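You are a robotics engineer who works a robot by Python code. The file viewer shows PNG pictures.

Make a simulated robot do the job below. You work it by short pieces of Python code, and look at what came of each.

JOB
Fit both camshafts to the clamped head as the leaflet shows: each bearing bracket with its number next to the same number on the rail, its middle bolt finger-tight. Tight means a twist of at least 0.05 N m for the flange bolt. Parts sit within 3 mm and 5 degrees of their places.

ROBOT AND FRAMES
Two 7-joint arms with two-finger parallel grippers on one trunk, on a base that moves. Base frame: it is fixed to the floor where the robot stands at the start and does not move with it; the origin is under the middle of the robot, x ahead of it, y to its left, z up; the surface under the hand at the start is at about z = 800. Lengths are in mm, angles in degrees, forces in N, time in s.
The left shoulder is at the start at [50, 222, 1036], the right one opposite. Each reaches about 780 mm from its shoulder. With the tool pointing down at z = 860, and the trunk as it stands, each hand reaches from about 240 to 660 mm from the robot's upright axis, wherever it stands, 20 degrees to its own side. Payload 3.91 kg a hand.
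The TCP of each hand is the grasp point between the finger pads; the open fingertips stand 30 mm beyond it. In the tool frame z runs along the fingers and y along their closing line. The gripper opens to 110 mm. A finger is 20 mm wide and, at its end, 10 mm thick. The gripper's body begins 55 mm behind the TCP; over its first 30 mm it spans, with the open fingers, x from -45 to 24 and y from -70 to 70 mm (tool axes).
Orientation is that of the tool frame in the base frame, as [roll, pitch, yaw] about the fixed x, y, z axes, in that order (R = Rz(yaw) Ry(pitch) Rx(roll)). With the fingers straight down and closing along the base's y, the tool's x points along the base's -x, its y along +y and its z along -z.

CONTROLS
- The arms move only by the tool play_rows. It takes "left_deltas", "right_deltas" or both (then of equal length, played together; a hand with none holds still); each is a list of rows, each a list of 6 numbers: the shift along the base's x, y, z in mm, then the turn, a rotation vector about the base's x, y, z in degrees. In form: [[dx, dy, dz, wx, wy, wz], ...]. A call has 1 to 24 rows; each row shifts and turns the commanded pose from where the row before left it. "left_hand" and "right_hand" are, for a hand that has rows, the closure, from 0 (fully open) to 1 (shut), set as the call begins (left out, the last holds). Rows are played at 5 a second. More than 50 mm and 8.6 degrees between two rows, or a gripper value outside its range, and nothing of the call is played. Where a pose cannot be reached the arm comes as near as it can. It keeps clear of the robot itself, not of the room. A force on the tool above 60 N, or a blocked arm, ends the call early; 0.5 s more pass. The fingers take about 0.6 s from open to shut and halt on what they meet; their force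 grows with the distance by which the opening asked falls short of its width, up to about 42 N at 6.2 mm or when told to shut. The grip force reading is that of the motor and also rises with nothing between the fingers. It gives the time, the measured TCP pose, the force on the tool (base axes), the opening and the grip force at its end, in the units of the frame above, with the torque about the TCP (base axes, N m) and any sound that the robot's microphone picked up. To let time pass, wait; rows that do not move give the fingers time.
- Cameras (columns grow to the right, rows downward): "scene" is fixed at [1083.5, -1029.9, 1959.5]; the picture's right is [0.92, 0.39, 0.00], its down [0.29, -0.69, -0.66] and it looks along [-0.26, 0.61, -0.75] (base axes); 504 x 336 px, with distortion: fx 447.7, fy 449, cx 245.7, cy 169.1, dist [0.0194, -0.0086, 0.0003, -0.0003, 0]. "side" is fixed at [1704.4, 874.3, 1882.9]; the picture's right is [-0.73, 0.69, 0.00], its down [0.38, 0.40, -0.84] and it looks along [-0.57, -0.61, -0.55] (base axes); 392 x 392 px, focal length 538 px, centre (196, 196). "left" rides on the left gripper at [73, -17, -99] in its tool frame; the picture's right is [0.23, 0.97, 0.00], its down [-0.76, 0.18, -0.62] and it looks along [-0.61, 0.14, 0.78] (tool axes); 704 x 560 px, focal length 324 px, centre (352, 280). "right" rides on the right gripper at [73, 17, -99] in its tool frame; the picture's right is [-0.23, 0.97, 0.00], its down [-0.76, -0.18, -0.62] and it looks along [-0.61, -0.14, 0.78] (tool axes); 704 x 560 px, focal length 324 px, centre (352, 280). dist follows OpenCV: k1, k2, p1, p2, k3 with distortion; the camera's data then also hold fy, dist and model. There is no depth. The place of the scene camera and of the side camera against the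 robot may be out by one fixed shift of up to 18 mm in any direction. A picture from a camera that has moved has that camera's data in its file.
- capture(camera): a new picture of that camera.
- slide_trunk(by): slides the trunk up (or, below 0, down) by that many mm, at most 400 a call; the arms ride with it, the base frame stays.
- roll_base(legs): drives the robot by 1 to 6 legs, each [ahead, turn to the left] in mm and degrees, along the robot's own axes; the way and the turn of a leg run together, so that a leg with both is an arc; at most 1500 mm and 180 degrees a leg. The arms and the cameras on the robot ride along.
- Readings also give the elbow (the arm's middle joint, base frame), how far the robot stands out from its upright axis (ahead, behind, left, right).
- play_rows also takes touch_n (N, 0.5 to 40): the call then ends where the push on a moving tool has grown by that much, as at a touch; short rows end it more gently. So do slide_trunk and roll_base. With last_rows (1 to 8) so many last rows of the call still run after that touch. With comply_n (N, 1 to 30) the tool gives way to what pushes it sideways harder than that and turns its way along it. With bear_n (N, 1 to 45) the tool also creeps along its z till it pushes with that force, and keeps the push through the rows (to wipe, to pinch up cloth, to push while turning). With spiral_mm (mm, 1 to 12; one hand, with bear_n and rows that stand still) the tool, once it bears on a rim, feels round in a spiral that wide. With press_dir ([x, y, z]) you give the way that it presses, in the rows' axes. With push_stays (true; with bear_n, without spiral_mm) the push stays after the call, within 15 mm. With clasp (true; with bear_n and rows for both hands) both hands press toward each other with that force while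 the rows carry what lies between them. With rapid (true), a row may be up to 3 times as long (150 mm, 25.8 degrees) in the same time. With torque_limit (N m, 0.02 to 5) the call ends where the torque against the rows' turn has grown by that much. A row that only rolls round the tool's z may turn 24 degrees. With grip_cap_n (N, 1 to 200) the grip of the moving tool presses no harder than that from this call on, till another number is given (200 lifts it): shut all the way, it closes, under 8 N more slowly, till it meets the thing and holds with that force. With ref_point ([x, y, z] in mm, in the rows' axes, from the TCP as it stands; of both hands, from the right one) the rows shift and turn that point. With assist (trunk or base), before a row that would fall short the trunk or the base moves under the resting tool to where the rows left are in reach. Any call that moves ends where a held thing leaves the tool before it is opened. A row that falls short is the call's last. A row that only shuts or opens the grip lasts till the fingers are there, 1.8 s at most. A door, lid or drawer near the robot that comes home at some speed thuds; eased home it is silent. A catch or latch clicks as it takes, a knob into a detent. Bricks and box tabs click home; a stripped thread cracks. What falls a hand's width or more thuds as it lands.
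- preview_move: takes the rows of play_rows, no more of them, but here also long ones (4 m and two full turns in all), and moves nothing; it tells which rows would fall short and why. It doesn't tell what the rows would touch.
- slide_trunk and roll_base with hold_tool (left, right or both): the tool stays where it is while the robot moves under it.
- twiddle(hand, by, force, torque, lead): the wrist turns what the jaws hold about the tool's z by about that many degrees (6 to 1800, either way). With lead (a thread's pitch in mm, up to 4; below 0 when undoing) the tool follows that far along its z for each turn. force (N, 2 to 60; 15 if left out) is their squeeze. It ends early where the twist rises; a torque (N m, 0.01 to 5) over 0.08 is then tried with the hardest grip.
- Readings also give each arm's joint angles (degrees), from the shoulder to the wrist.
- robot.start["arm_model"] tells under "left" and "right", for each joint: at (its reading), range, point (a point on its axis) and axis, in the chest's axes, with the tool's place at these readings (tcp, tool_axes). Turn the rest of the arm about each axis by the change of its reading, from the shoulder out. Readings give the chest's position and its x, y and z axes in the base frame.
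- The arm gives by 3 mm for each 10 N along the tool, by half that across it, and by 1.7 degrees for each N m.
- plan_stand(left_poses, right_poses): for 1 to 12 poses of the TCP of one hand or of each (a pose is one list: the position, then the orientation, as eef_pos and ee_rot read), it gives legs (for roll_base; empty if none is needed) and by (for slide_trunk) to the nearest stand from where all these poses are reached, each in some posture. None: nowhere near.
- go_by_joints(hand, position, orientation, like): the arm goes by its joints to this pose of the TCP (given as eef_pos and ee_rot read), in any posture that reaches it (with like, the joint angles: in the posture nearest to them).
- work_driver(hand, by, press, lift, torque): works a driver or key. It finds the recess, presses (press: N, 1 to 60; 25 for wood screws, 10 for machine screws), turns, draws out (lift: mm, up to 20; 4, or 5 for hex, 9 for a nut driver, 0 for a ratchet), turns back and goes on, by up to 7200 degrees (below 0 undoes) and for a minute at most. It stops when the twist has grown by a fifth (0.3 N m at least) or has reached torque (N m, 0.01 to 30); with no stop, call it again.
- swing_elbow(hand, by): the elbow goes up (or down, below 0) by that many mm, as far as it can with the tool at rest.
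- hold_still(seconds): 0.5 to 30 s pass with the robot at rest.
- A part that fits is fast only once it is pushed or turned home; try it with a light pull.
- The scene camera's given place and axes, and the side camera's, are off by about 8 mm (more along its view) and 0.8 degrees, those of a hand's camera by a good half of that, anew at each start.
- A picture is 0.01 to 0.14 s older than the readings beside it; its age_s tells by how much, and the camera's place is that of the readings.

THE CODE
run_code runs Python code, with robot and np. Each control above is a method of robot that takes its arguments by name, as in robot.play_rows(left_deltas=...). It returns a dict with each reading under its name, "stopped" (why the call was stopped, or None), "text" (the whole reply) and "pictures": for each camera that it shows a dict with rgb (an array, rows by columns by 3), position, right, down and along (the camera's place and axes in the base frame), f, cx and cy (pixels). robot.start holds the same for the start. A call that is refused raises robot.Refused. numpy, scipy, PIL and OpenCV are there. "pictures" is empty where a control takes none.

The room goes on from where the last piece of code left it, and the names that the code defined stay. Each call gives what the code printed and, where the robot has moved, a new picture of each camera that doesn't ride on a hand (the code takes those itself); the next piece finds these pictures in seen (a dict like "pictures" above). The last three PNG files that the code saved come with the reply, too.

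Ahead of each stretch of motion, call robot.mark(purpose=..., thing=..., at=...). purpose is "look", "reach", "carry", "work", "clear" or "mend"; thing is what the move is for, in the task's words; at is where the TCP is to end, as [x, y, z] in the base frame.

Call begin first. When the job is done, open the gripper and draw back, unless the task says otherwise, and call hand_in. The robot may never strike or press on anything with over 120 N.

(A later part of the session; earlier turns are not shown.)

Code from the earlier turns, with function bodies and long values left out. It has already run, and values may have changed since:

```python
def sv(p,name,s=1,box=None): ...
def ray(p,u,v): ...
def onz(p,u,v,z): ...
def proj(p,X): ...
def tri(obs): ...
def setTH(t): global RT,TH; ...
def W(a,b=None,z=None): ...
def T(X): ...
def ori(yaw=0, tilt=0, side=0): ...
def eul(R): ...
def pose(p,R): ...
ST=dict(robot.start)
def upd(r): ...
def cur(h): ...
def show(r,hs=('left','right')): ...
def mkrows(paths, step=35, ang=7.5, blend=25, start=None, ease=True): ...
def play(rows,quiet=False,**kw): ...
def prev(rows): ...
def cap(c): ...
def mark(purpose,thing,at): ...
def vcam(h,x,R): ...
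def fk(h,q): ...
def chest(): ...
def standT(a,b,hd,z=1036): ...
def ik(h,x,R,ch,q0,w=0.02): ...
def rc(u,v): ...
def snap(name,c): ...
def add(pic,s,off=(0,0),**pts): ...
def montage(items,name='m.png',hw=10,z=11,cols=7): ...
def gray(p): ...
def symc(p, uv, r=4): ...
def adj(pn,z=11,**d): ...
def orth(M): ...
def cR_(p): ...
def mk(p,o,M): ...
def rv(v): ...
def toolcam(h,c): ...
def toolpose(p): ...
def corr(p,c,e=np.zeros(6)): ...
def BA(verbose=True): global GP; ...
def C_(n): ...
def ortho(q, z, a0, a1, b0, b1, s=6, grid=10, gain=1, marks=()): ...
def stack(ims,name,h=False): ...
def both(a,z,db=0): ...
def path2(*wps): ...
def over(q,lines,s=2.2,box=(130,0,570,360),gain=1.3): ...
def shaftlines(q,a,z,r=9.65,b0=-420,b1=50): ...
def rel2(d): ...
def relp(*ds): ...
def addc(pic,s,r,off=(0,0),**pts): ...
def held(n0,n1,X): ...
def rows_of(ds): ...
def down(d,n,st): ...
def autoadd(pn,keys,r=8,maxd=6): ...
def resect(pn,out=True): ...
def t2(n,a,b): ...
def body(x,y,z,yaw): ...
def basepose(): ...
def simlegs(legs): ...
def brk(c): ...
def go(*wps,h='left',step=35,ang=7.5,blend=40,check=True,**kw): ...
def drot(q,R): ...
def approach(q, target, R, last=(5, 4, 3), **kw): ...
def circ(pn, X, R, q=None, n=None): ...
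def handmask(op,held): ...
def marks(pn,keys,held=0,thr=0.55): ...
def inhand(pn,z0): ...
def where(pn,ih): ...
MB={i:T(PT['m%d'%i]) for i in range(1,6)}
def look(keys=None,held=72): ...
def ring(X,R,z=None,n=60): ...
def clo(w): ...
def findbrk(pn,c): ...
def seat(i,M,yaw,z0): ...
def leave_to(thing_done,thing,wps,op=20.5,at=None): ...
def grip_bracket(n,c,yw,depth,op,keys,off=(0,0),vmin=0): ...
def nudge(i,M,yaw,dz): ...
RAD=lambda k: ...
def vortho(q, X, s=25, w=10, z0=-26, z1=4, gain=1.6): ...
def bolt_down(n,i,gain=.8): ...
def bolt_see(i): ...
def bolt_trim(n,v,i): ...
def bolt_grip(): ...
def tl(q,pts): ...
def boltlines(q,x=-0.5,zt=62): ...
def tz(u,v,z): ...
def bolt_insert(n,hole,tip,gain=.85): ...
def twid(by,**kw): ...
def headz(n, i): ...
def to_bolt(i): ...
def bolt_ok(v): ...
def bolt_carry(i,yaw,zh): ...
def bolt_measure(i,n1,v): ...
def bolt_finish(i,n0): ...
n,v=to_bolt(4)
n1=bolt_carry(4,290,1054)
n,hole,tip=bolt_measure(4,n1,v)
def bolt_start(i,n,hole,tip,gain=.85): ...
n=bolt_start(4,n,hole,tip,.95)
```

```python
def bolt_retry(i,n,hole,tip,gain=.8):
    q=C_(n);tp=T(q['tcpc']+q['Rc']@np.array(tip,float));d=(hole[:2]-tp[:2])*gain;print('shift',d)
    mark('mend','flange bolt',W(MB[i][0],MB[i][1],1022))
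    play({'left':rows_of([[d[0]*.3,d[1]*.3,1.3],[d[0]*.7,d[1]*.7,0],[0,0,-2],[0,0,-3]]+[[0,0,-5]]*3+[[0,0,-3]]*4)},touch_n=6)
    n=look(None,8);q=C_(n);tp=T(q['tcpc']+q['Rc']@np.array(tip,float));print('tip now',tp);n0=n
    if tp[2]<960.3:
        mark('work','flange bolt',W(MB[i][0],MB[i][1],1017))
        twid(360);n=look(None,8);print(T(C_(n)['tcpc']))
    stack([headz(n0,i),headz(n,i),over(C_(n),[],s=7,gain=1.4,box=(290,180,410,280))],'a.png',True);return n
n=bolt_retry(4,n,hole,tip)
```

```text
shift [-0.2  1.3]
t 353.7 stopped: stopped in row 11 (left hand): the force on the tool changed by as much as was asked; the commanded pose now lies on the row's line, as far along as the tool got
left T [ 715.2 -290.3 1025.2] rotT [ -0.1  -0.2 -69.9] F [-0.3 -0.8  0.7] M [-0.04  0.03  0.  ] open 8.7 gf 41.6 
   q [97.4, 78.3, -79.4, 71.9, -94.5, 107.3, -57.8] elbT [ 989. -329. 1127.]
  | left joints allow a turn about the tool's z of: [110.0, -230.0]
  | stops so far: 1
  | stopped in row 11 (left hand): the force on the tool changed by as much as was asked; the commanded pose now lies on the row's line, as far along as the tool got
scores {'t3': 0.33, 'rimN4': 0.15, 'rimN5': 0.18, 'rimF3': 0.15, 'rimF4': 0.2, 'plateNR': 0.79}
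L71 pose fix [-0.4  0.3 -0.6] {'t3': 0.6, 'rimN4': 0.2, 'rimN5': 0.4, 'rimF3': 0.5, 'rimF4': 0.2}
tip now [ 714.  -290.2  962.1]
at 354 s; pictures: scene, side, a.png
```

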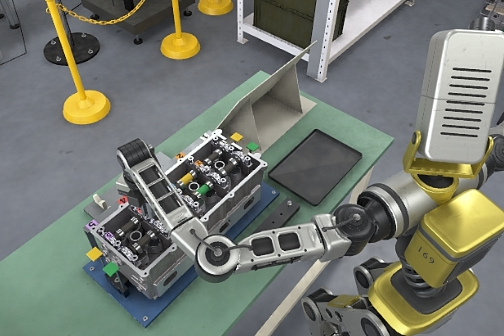

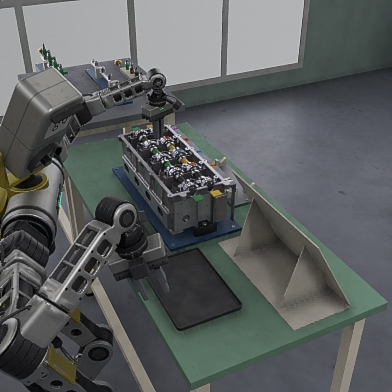

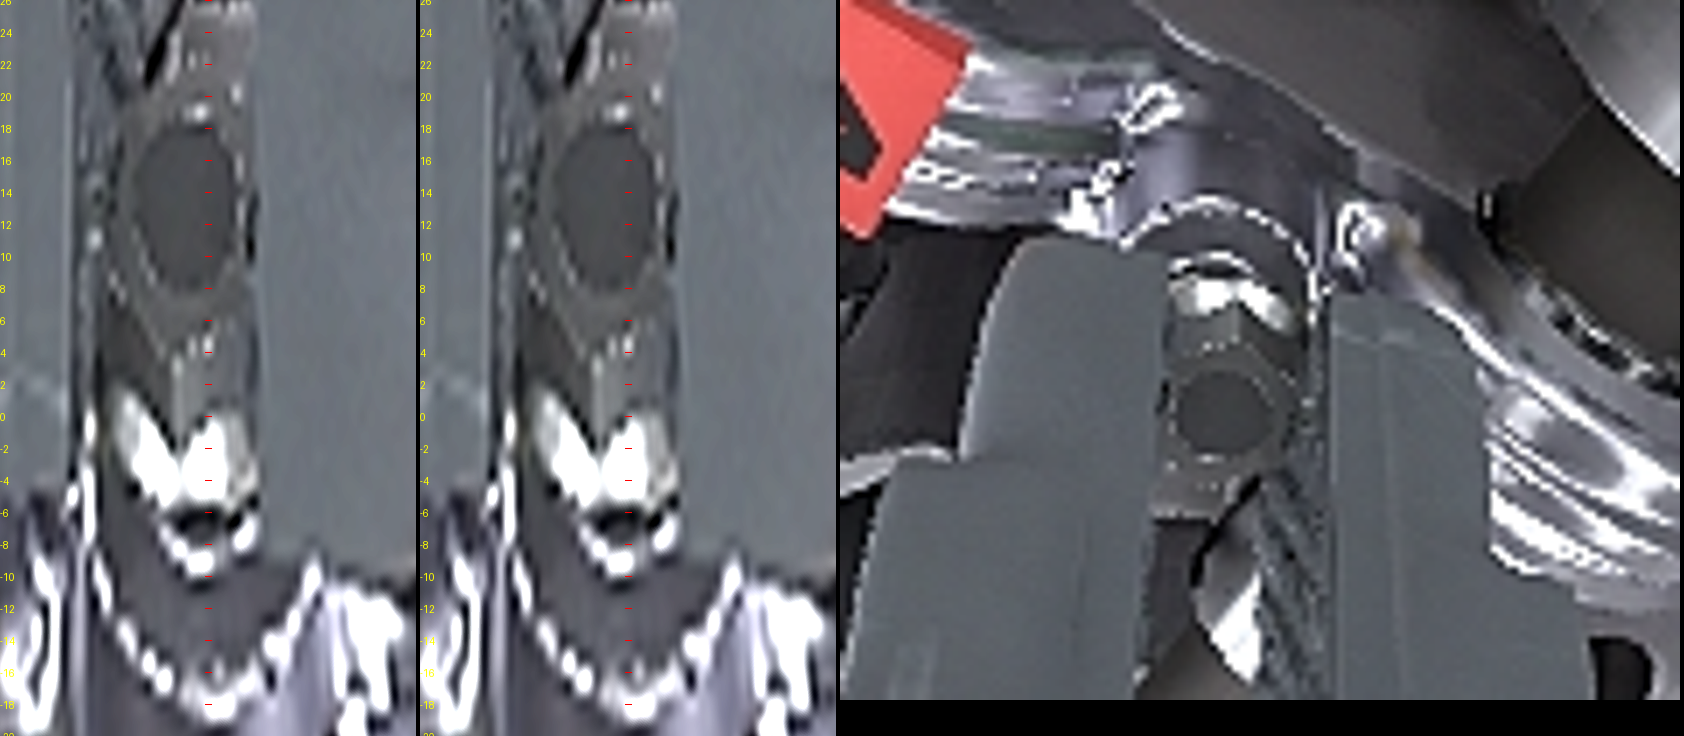

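```python
def bolt_mouth(i,n,tip,gain=.75):
    q=C_(n);tp=T(q['tcpc']+q['Rc']@np.array(tip,float));d=(MB[i][:2]-tp[:2])*gain;print('shift',d)
    play({'left':rows_of([[d[0],d[1],0.6],[0,0,-1.2],[0,0,-1.8],[0,0,-1.8],[0,0,-1.8]])},touch_n=6)
    n=look(None,8);q=C_(n);tp=T(q['tcpc']+q['Rc']@np.array(tip,float));print('tip now',tp);n0=n
    if tp[2]<960.3:
        mark('work','flange bolt',W(MB[i][0],MB[i][1],1017))
        twid(360);n=look(None,8);print(T(C_(n)['tcpc']))
    stack([headz(n0,i),headz(n,i),over(C_(n),[],s=7,gain=1.4,box=(290,180,410,280))],'a.png',True);return n
n=bolt_mouth(4,n,tip)
```

```text
shift [ 0.2 -1.3]
t 355.0 stopped: stopped in row 4 (left hand): the force on the tool changed by as much as was asked; the commanded pose now lies on the row's line, as far along as the tool got
left T [ 714.3 -293.5 1022.6] rotT [  0.   -0.2 -69.8] F [-1.1  0.1 -0.5] M [0.01 0.03 0.  ] open 8.7 gf 41.8 
   q [97.2, 78.2, -79.3, 71.5, -94.6, 107.1, -58.2] elbT [ 990. -326. 1129.]
  | left joints allow a turn about the tool's z of: [110.0, -230.0]
  | stops so far: 1
  | stopped in row 4 (left hand): the force on the tool changed by as much as was asked; the commanded pose now lies on the row's line, as far along as the tool got
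scores {'t3': 0.32, 'rimN4': 0.16, 'rimN5': 0.19, 'rimF3': 0.15, 'rimF4': 0.18, 'plateNR': 1.0}
L72 pose fix [-0.2  0.2 -0.1] {'t3': 0.7, 'rimN4': 0.2, 'rimN5': 0.4, 'rimF3': 0.6, 'rimF4': 0.2}
tip now [ 713.5 -291.9  960.7]
at 355 s; pictures: scene, side, a.png
```

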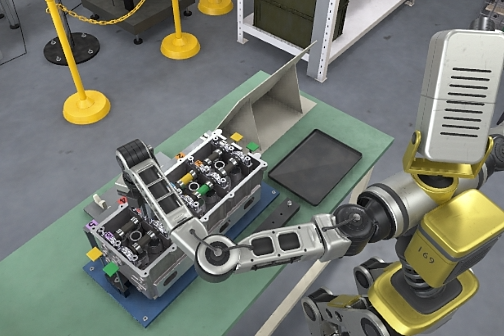

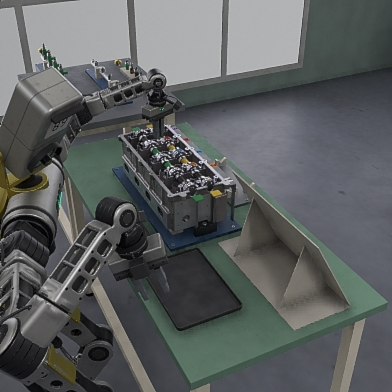

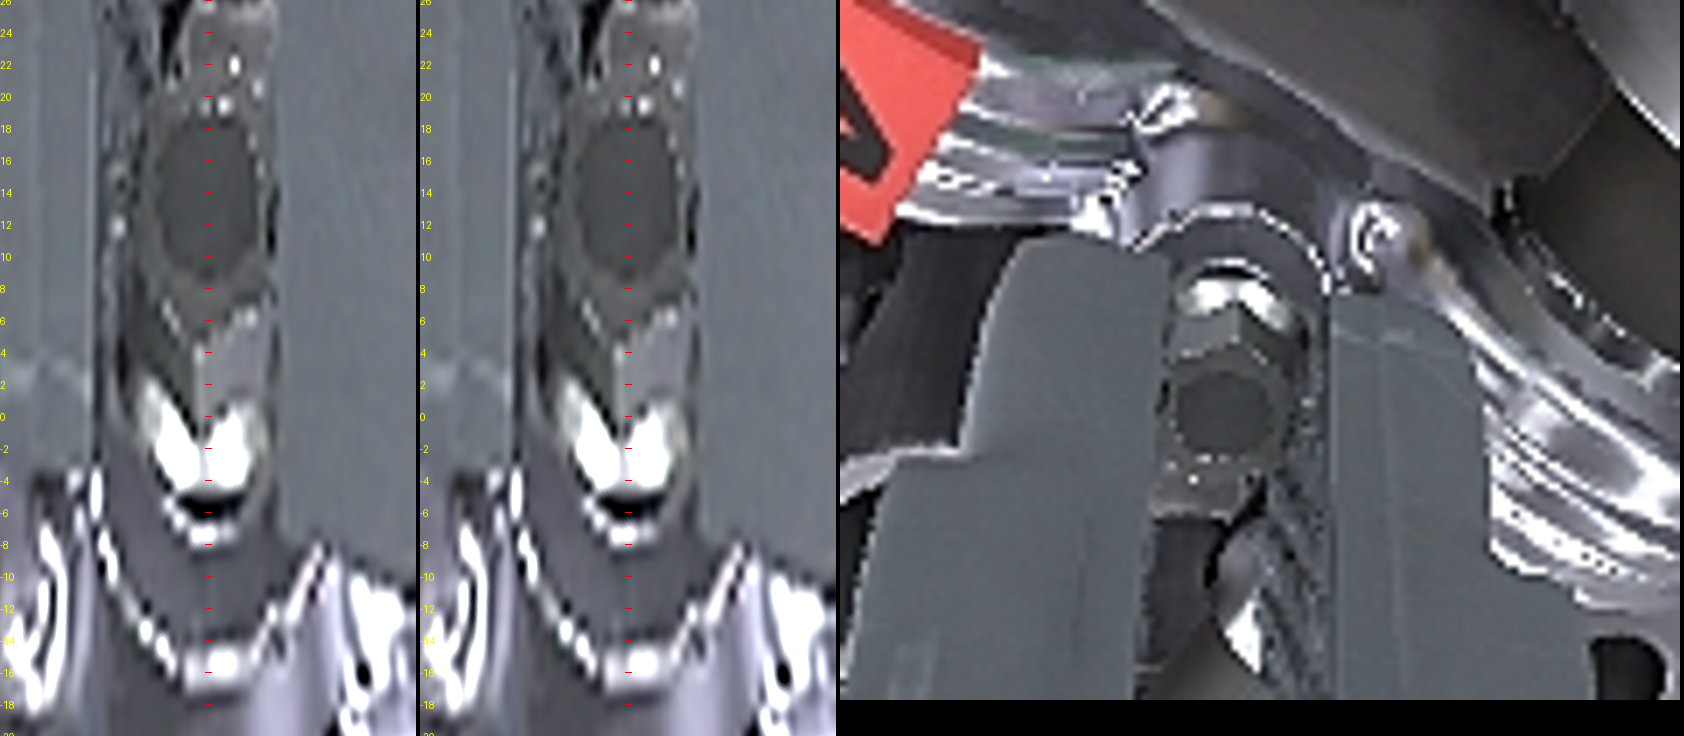

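```python
play({'left':rows_of([[0.3,0,-1],[0,0,-1],[0,0,-0.7]])},touch_n=12)
n0=n;n=look(None,8);q=C_(n);tp=T(q['tcpc']+q['Rc']@np.array(tip,float));print('tip now',tp)
stack([headz(n0,4),headz(n,4),over(C_(n),[],s=7,gain=1.4,box=(290,180,410,280))],'a.png',True)
```

```text
t 355.8 stopped: None
left T [ 715.5 -291.7 1023.6] rotT [ -0.1  -0.1 -69.9] F [-0.4  0.1  0.8] M [-0.01  0.01  0.03] open 8.7 gf 42.7 
   q [97.1, 78.5, -79.3, 71.7, -94.4, 106.9, -58.2] elbT [ 988. -329. 1129.]
  | left joints allow a turn about the tool's z of: [110.0, -230.0]
  | stops so far: 1
scores {'t3': 0.32, 'rimN4': 0.15, 'rimN5': 0.18, 'rimF3': 0.15, 'rimF4': 0.19, 'plateNR': 0.83}
L73 pose fix [-0.3 -0.5 -1.1] {'t3': 0.5, 'rimN4': 0.2, 'rimN5': 0.4, 'rimF3': 0.5, 'rimF4': 0.2}
tip now [ 713.9 -292.3  960. ]
at 356 s; pictures: scene, side, a.png
```

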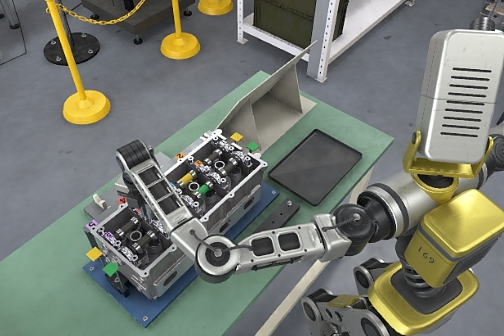

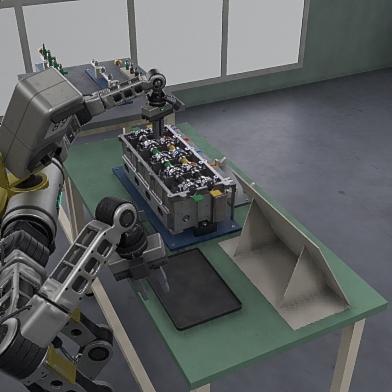

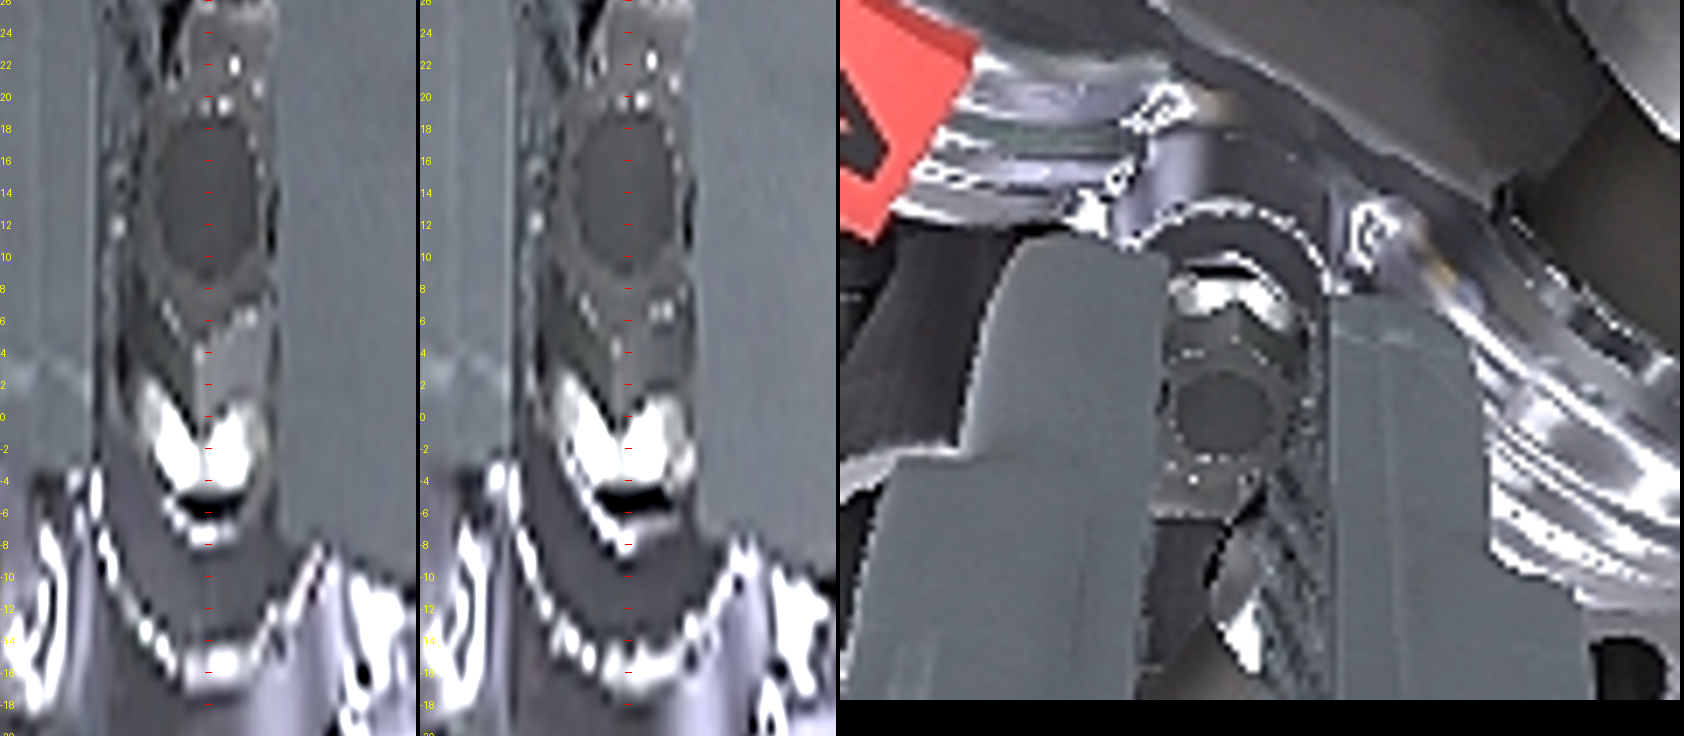

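```python
mark('work','flange bolt',W(MB[4][0],MB[4][1],1017))
r=play({'left':[[0,0,0,0,0,-8.]]*5},bear_n=6)
n0=n;n=look(None,8);q=C_(n);tp=T(q['tcpc']+q['Rc']@np.array(tip,float));print('tip now',tp);n1=n
if tp[2]<960.3:
    twid(360);n=look(None,8);print(T(C_(n)['tcpc']))
stack([headz(n0,4),headz(n1,4),headz(n,4),over(C_(n),[],s=6,gain=1.4,box=(300,180,400,280))],'a.png',True)
```

```text
t 357.2 stopped: None
left T [ 713.7 -293.5 1022. ] rotT [  -0.6   -0.2 -110. ] F [-2.9 -1.8  6. ] M [0.04 0.07 0.  ] open 8.7 gf 42.1 
   q [95.8, 78.5, -78.0, 71.7, -94.7, 106.6, -98.2] elbT [ 990. -327. 1128.]
  | left joints allow a turn about the tool's z of: [70.0, -270.0]
  | stops so far: 1
scores {'t3': 0.32, 'rimN4': 0.15, 'rimF4': 0.23, 'rimF5': 0.17}
L74 pose fix [0.5 0.7 0.1] {'t3': 0.2, 'rimN4': 0.3, 'rimF4': 0.2, 'rimF5': 0.2}
tip now [ 713.5 -291.8  958.8]
t 372.7 stopped: None
left T [ 714.5 -291.8 1021.8] rotT [  -0.4   -0.4 -110.1] F [-0.8  0.1 -0.3] M [ 0.02 -0.03  0.02] open 16.4 gf 0.1 
   q [79.6, 77.1, -57.1, 72.1, -100.0, 110.4, -98.5] elbT [ 983. -326. 1110.]
  | stops so far: 1
  | fingers rolled: 360.0
  | strokes: 3
scores {'t3': 0.34, 'rimN4': 0.16, 'rimF4': 0.23, 'rimF5': 0.16}
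L75 pose fix [-0.4  0.5 -1. ] {'t3': 0.1, 'rimN4': 0.1, 'rimF4': 0.1, 'rimF5': 0.1}
[ 714.5 -291.6 1020.7]
at 373 s; pictures: scene, side, a.png
```

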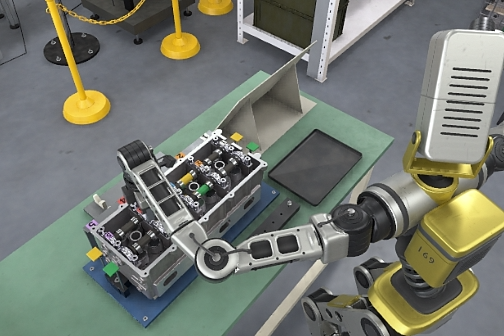

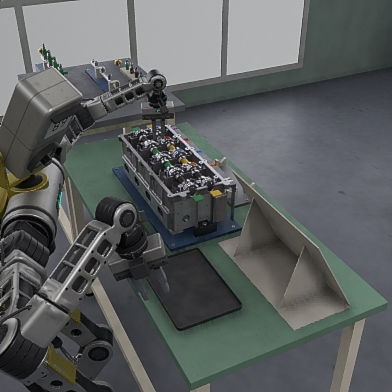

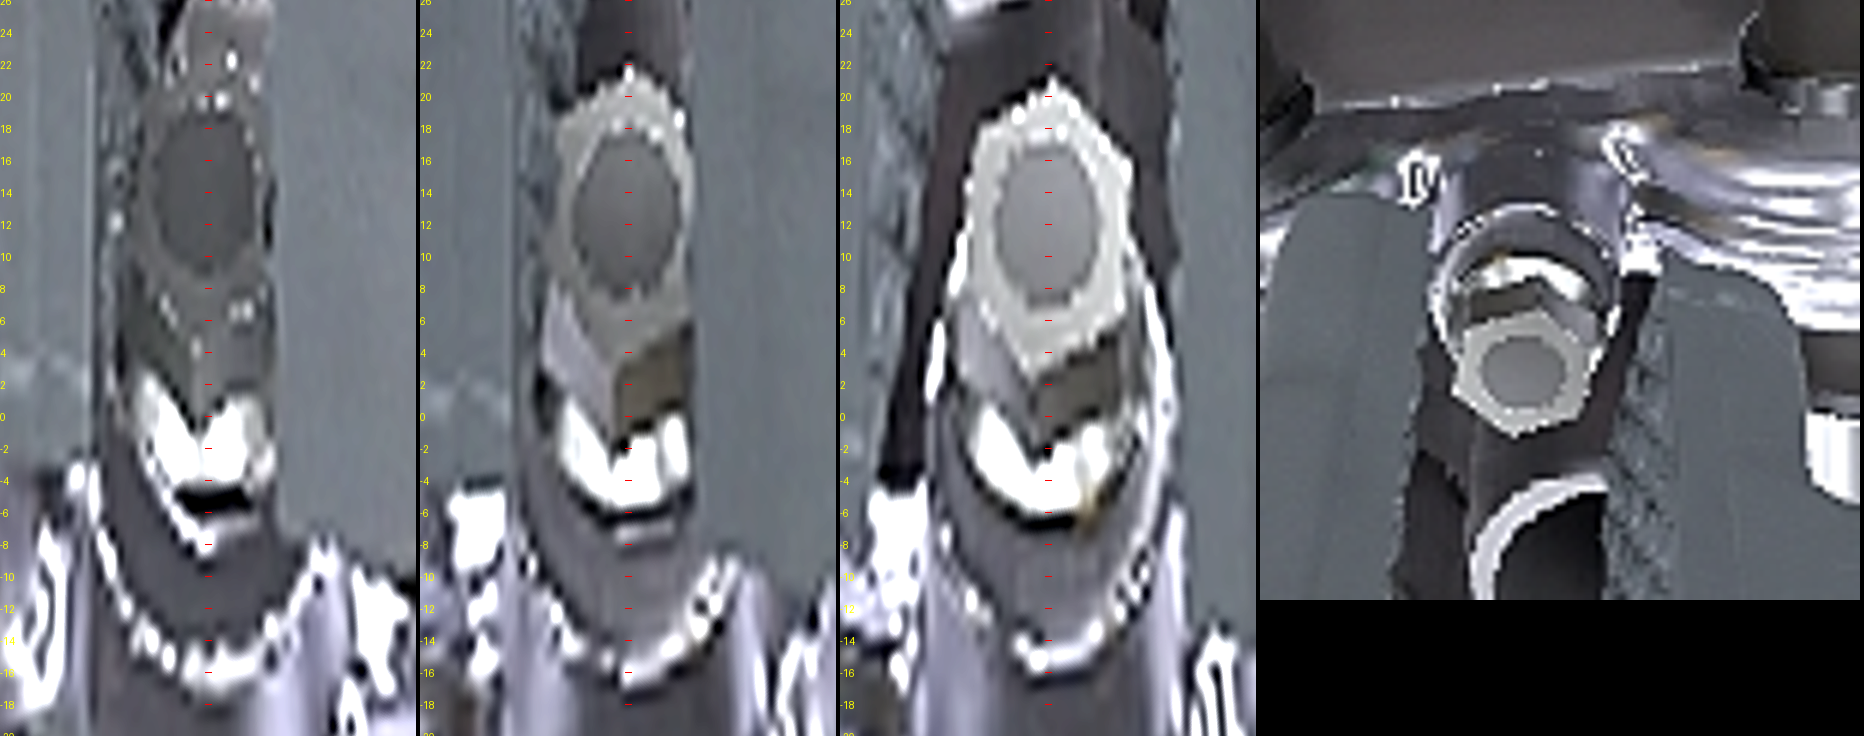

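```python
n,r=bolt_finish(4,n)
```

```text
t 430.3 stopped: the twist at the wrist rose to the torque asked for
left T [ 715.  -290.3 1018.1] rotT [ -0.6   0.8 -30.8] F [ 0.6 -0.6 -0.2] M [-0.03 -0.03 -0.01] open 16.3 gf 0.0 
   q [65.5, 74.7, -38.0, 72.8, -105.9, 113.8, -20.1] elbT [ 983. -321. 1091.]
  | stops so far: 1
  | fingers rolled: 1418.0
  | strokes: 10
  | stopped: the twist at the wrist rose to the torque asked for
scores {'t3': 0.33, 't4': 0.36, 'rimN4': 0.16, 'rimN5': 0.23, 'rimF3': 0.16, 'plateNR': 0.98}
L76 pose fix [-0.3 -1.1 -0.3] {'t3': 0.2, 't4': 0.3, 'rimN4': 0.3, 'rimN5': 0.3, 'rimF3': 0.4}
[ 714.3 -291.8 1018.4]
at 430 s; pictures: scene, side, a.png
```

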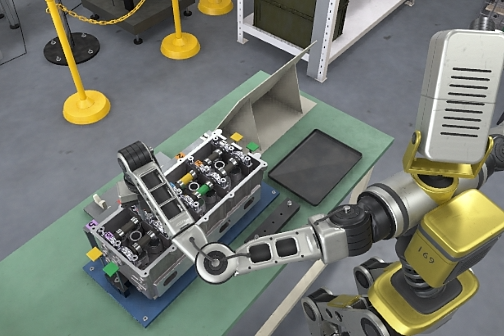

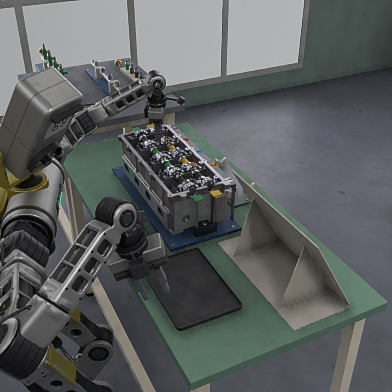

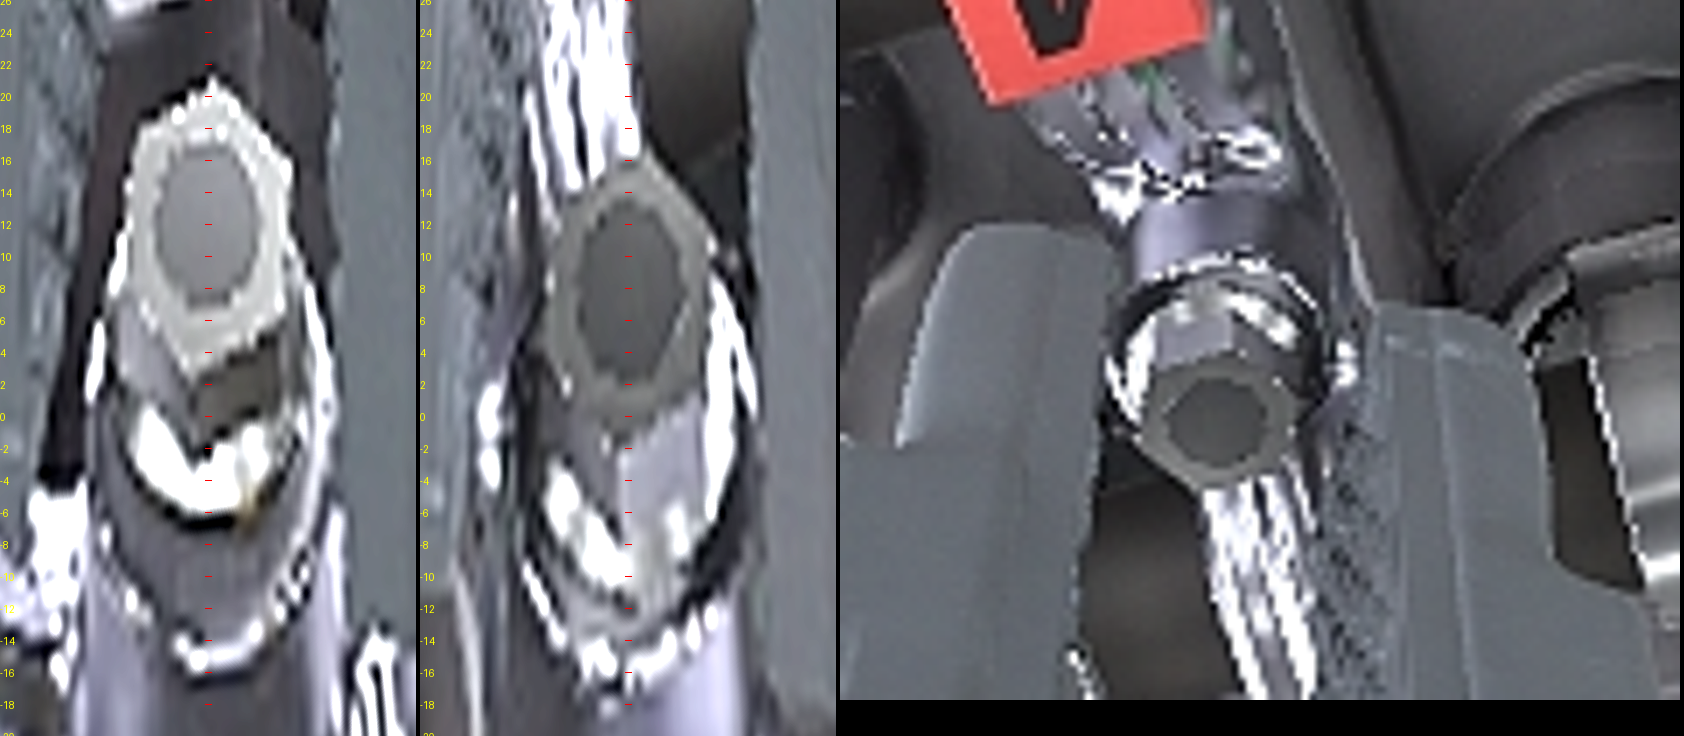

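```python
n,v=to_bolt(1);assert bolt_ok(v)
n1=bolt_grip();assert 8<ST['left_opening']<10
n1=bolt_carry(1,240,1054)
n,hole,tip=bolt_measure(1,n1,v);print(tip)
```

```text
preview: every row is in reach
t 435.1 stopped: None
left T [906.   77.8 880.2] rotT [ -0.1   0.  180. ] F [0.5 0.8 0.6] M [0. 0. 0.] open 21.3 gf 0.1 
   q [78.3, 48.4, -86.9, 126.1, -99.6, 90.0, -83.5] elbT [ 893. -213. 1074.]
  | left joints allow a turn about the tool's z of: [90.0, -260.0]
  | stops so far: 1
scores {'k1': 0.32, 'k5': 0.46}
L77 pose fix [ 0.2 -0.5  0.2] {'k1': 0.1, 'k5': 0.1}
delta [  1.8  -0.5 -14. ] [-0.1  0.   0.1]
scores {'k1': 0.49, 'k5': 0.32}
L78 pose fix [-0.6 -0.3  0.5] {'k1': 0.2, 'k5': 0.0}
head top in tool [-0.1 -2.3 25.7]
scores {'k1': 0.3, 'k5': 0.35}
L79 pose fix [ 0.1  0.  -0.3] {'k1': 0.1, 'k5': 0.0}
head top in tool [-1.8 -0.9 26.1]
Traceback (most recent call last):
  File "code79", line 2, in <module>
    n,v=to_bolt(1);assert bolt_ok(v)
                          ~~~~~~~^^^
AssertionError
at 437 s; pictures: scene, side
```

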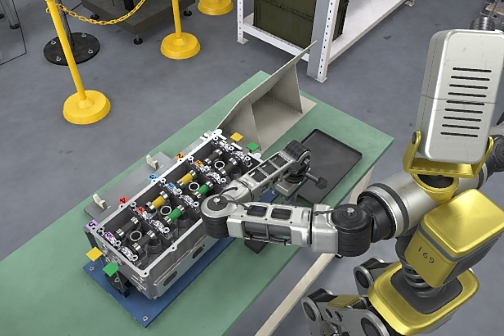

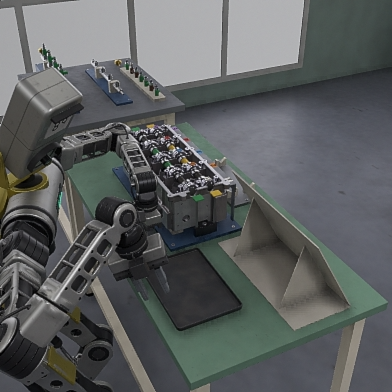

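```python
def bolt_ok(v): return abs(v[0])<2.2 and abs(v[1])<1.6 and 24.0<v[2]<26.7
n1=bolt_grip();assert 8<ST['left_opening']<10
n1=bolt_carry(1,240,1053)
n,hole,tip=bolt_measure(1,n1,v);print(tip)
```

```text
t 437.6 stopped: None
left T [908.7  74.2 867.6] rotT [  0.   0. 180.] F [-0.3  0.9  0.2] M [0. 0. 0.] open 8.4 gf 42.5 
   q [76.6, 48.5, -88.0, 126.5, -102.0, 88.7, -83.0] elbT [ 892. -212. 1067.]
  | left joints allow a turn about the tool's z of: [90.0, -260.0]
  | stops so far: 1
preview: every row is in reach
t 442.2 stopped: None
left T [ 714.3   27.1 1053.2] rotT [   0.3   -0.2 -120. ] F [-0.1 -0.1  0.5] M [-0.    0.04  0.01] open 8.4 gf 42.0 
   q [104.0, 44.0, -87.4, 79.8, -82.2, 104.0, -63.8] elbT [ 886. -193. 1170.]
  | left joints allow a turn about the tool's z of: [100.0, -240.0]
  | stops so far: 1
scores {'rimN1': 0.16, 'rimF1': 0.25, 'rimF2': 0.19, 'plateNL': 0.99}
L82 pose fix [-0.7  0.5  0.1] {'rimN1': 0.2, 'rimF1': 0.0, 'rimF2': 0.1}
ends [array([650.7,  30.1, 983.2]), array([776.7,  29.2, 983.2])] [np.float64(0.25), np.float64(0.29)] hole [713.7  29.7 983.2] thread [714.1  30.  961.1] hole in tool [ 2.3 -1.  70.3]
shank y -3.9000000000000075 2.49999999999997
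[np.float64(-1.8249558817970961), np.float64(-0.8050000000000216), np.float64(63.442208158191065)]
at 442 s; pictures: scene, side, a.png
```

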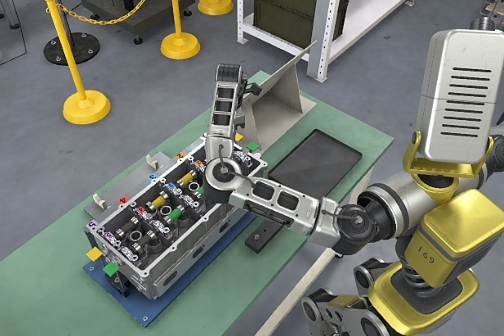

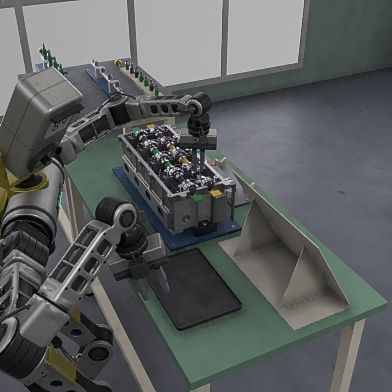

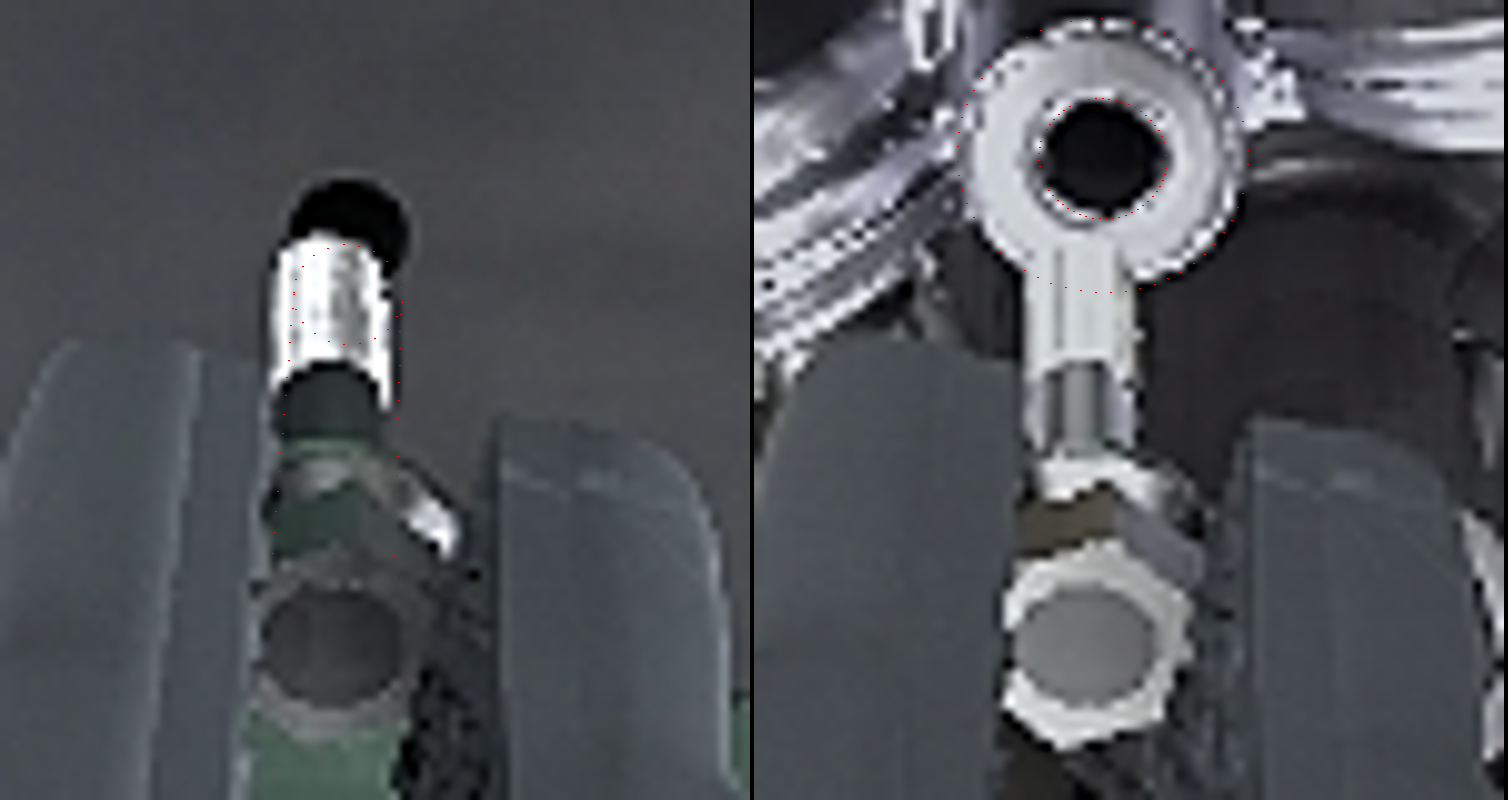

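```python
def bolt_near(n,hole,tip,gain=.8):
    q=C_(n);tp=T(q['tcpc']+q['Rc']@np.array(tip,float));d=(hole[:2]-tp[:2])*gain;h=max(tp[2]-986.7,0)
    play({'left':rows_of([[d[0],d[1],-h*.6],[0,0,-h*.4]])},touch_n=5,quiet=True);return look(None,8)
n=bolt_near(n,hole,tip)
n=bolt_start(1,n,hole,tip,.7)
```

```text
scores {'rimN1': 0.16, 'rimF1': 0.23, 'rimF2': 0.18, 'plateNL': 0.96}
L83 pose fix [-0.4 -0.  -0.4] {'rimN1': 0.2, 'rimF1': 0.1, 'rimF2': 0.1}
tip [712.1  30.4 987.1] shift [ 1.2 -0.4]
t 444.5 stopped: stopped in row 5 (left hand): the force on the tool changed by as much as was asked; the commanded pose now lies on the row's line, as far along as the tool got
left T [ 714.4   33.  1046.9] rotT [   0.2   -0.2 -120. ] F [0.5 0.5 1.3] M [0.02 0.02 0.  ] open 8.4 gf 41.8 
   q [103.2, 43.6, -87.4, 80.3, -82.5, 103.3, -63.1] elbT [ 883. -190. 1170.]
  | left joints allow a turn about the tool's z of: [110.0, -230.0]
  | stops so far: 1
  | stopped in row 5 (left hand): the force on the tool changed by as much as was asked; the commanded pose now lies on the row's line, as far along as the tool got
scores {'rimN1': 0.15, 'rimF1': 0.26, 'rimF2': 0.19, 'plateNL': 0.8}
L84 pose fix [ 0.3 -0.1  0.4] {'rimN1': 0.1, 'rimF1': 0.1, 'rimF2': 0.0}
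tip now [713.2  31.4 983.8]
at 444 s; pictures: scene, side, a.png
```

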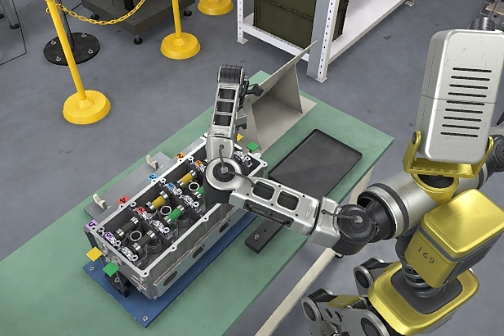

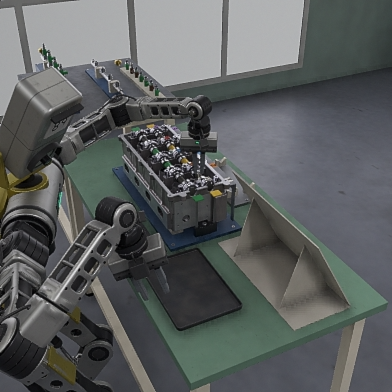

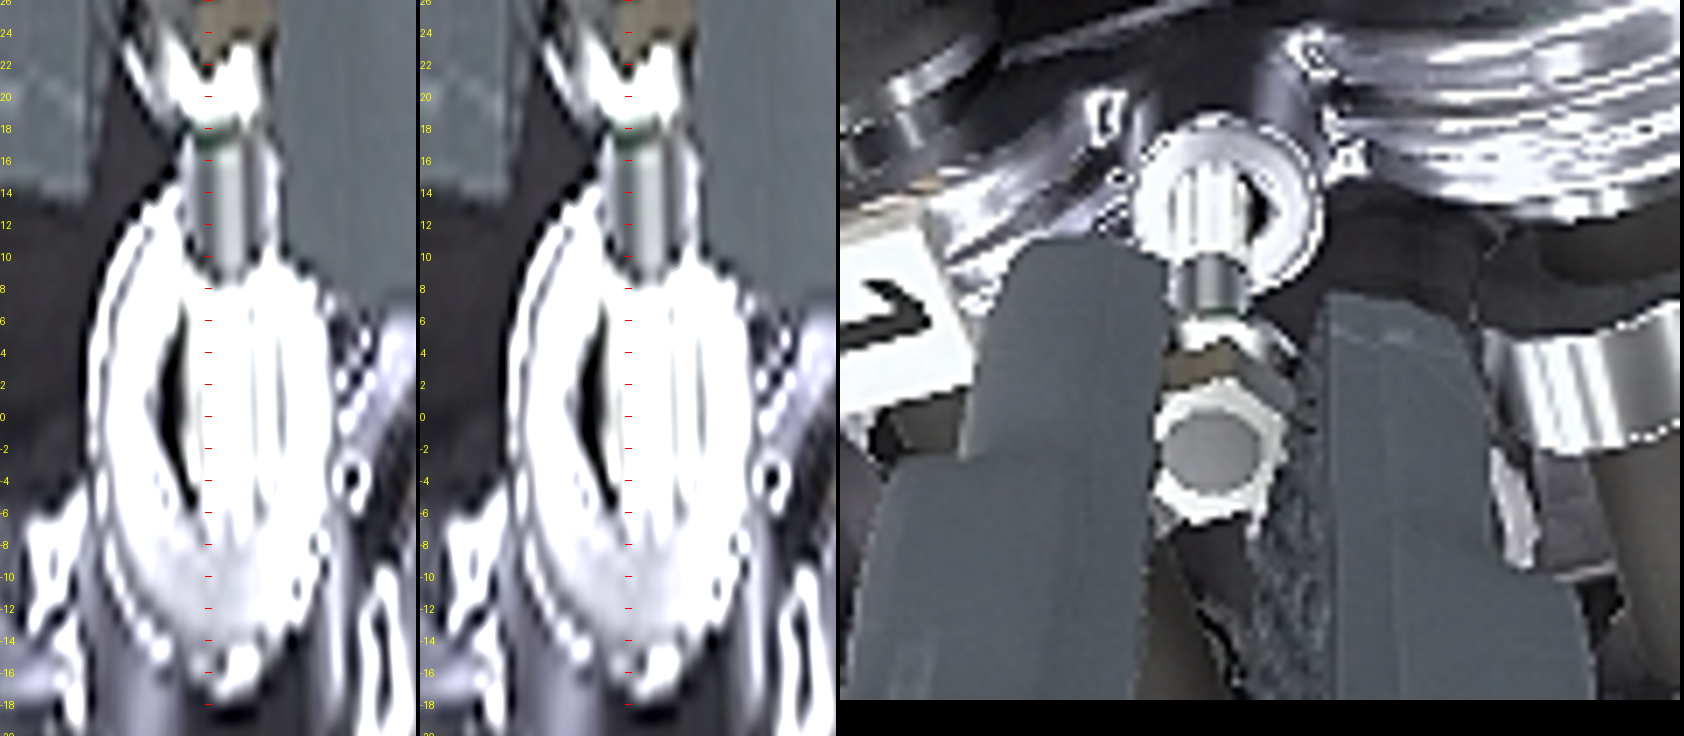

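```python
n=bolt_retry(1,n,(hole+MB[1])/2,tip,.75)
```

```text
shift [ 0.5 -1.2]
t 447.4 stopped: stopped in row 11 (left hand): the force on the tool changed by as much as was asked; the commanded pose now lies on the row's line, as far along as the tool got
left T [ 714.8   32.3 1022.6] rotT [   0.2   -0.2 -120. ] F [ 0.1 -0.2  0.3] M [ 0.   -0.01  0.02] open 8.4 gf 41.5 
   q [100.6, 44.7, -87.9, 82.4, -83.9, 100.6, -62.6] elbT [ 884. -194. 1158.]
  | left joints allow a turn about the tool's z of: [110.0, -230.0]
  | stops so far: 1
  | stopped in row 11 (left hand): the force on the tool changed by as much as was asked; the commanded pose now lies on the row's line, as far along as the tool got
scores {'rimN1': 0.17, 'rimF1': 0.26, 'rimF2': 0.16, 'plateNL': 0.98}
L85 pose fix [-0.2 -0.  -0.4] {'rimN1': 0.1, 'rimF1': 0.0, 'rimF2': 0.1}
tip now [713.2  30.6 958.9]
t 463.3 stopped: None
left T [ 713.4   29.9 1020.8] rotT [   0.3    0.1 -120. ] F [ 0.1 -0.5  0.4] M [ 0.01  0.   -0.01] open 17.1 gf 0.0 
   q [92.6, 44.0, -75.8, 81.9, -90.1, 106.4, -63.0] elbT [ 883. -190. 1132.]
  | stops so far: 1
  | fingers rolled: 360.0
  | strokes: 4
scores {'rimN1': 0.17, 'rimF1': 0.26, 'rimF2': 0.17, 'plateNL': 0.98}
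L86 pose fix [0.4 0.7 0.1] {'rimN1': 0.3, 'rimF1': 0.2, 'rimF2': 0.1}
[ 713.8   30.4 1021.4]
at 463 s; pictures: scene, side, a.png
```

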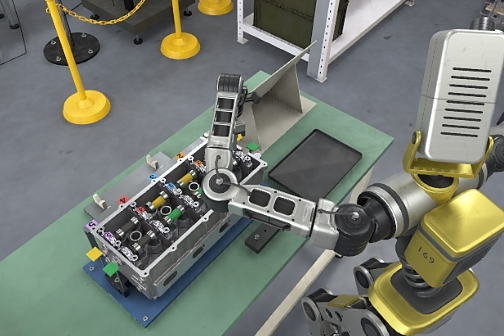

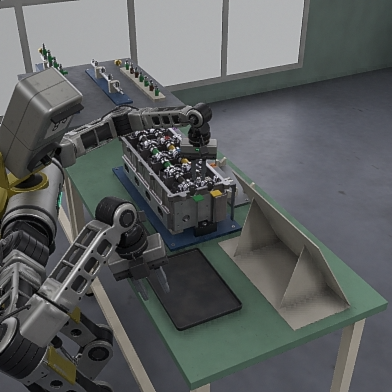

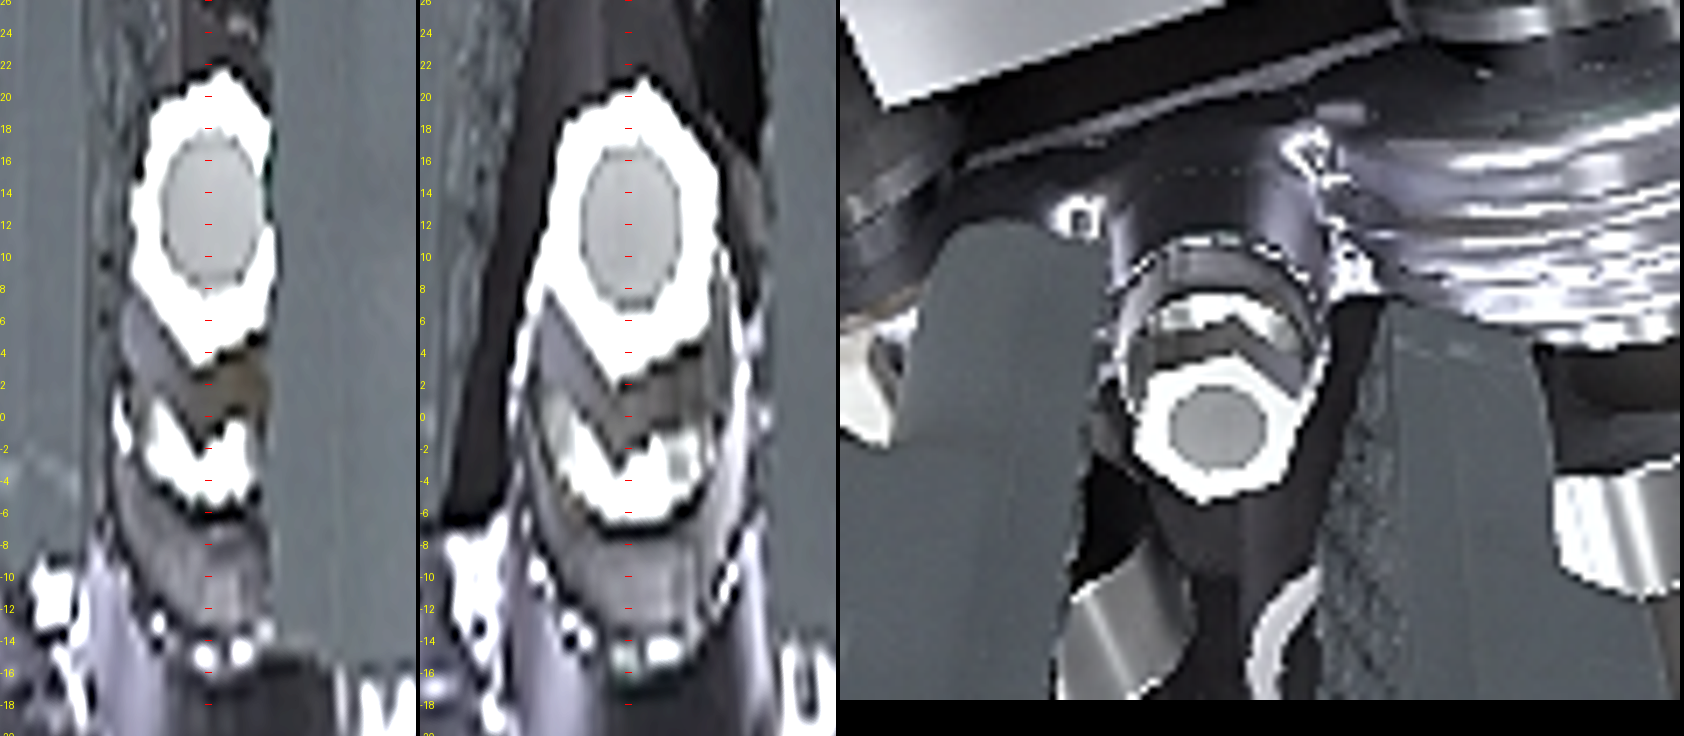

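```python
n,r=bolt_finish(1,n)
```

```text
t 521.3 stopped: the twist at the wrist rose to the torque asked for
left T [ 713.8   31.2 1018.3] rotT [  1.    0.2 -85.6] F [ 0.  -0.8  0.6] M [-0.03  0.01  0.01] open 17.1 gf 0.1 
   q [86.0, 42.5, -65.8, 81.6, -95.5, 111.0, -28.9] elbT [ 881. -182. 1108.]
  | stops so far: 1
  | fingers rolled: 1446.0
  | strokes: 10
  | stopped: the twist at the wrist rose to the torque asked for
scores {'rimN1': 0.15, 'rimF1': 0.15}
L87 pose fix [-0.3  0.3 -0.1] {'rimN1': 0.1, 'rimF1': 0.0}
[ 713.4   30.4 1018.1]
at 521 s; pictures: scene, side, a.png
```

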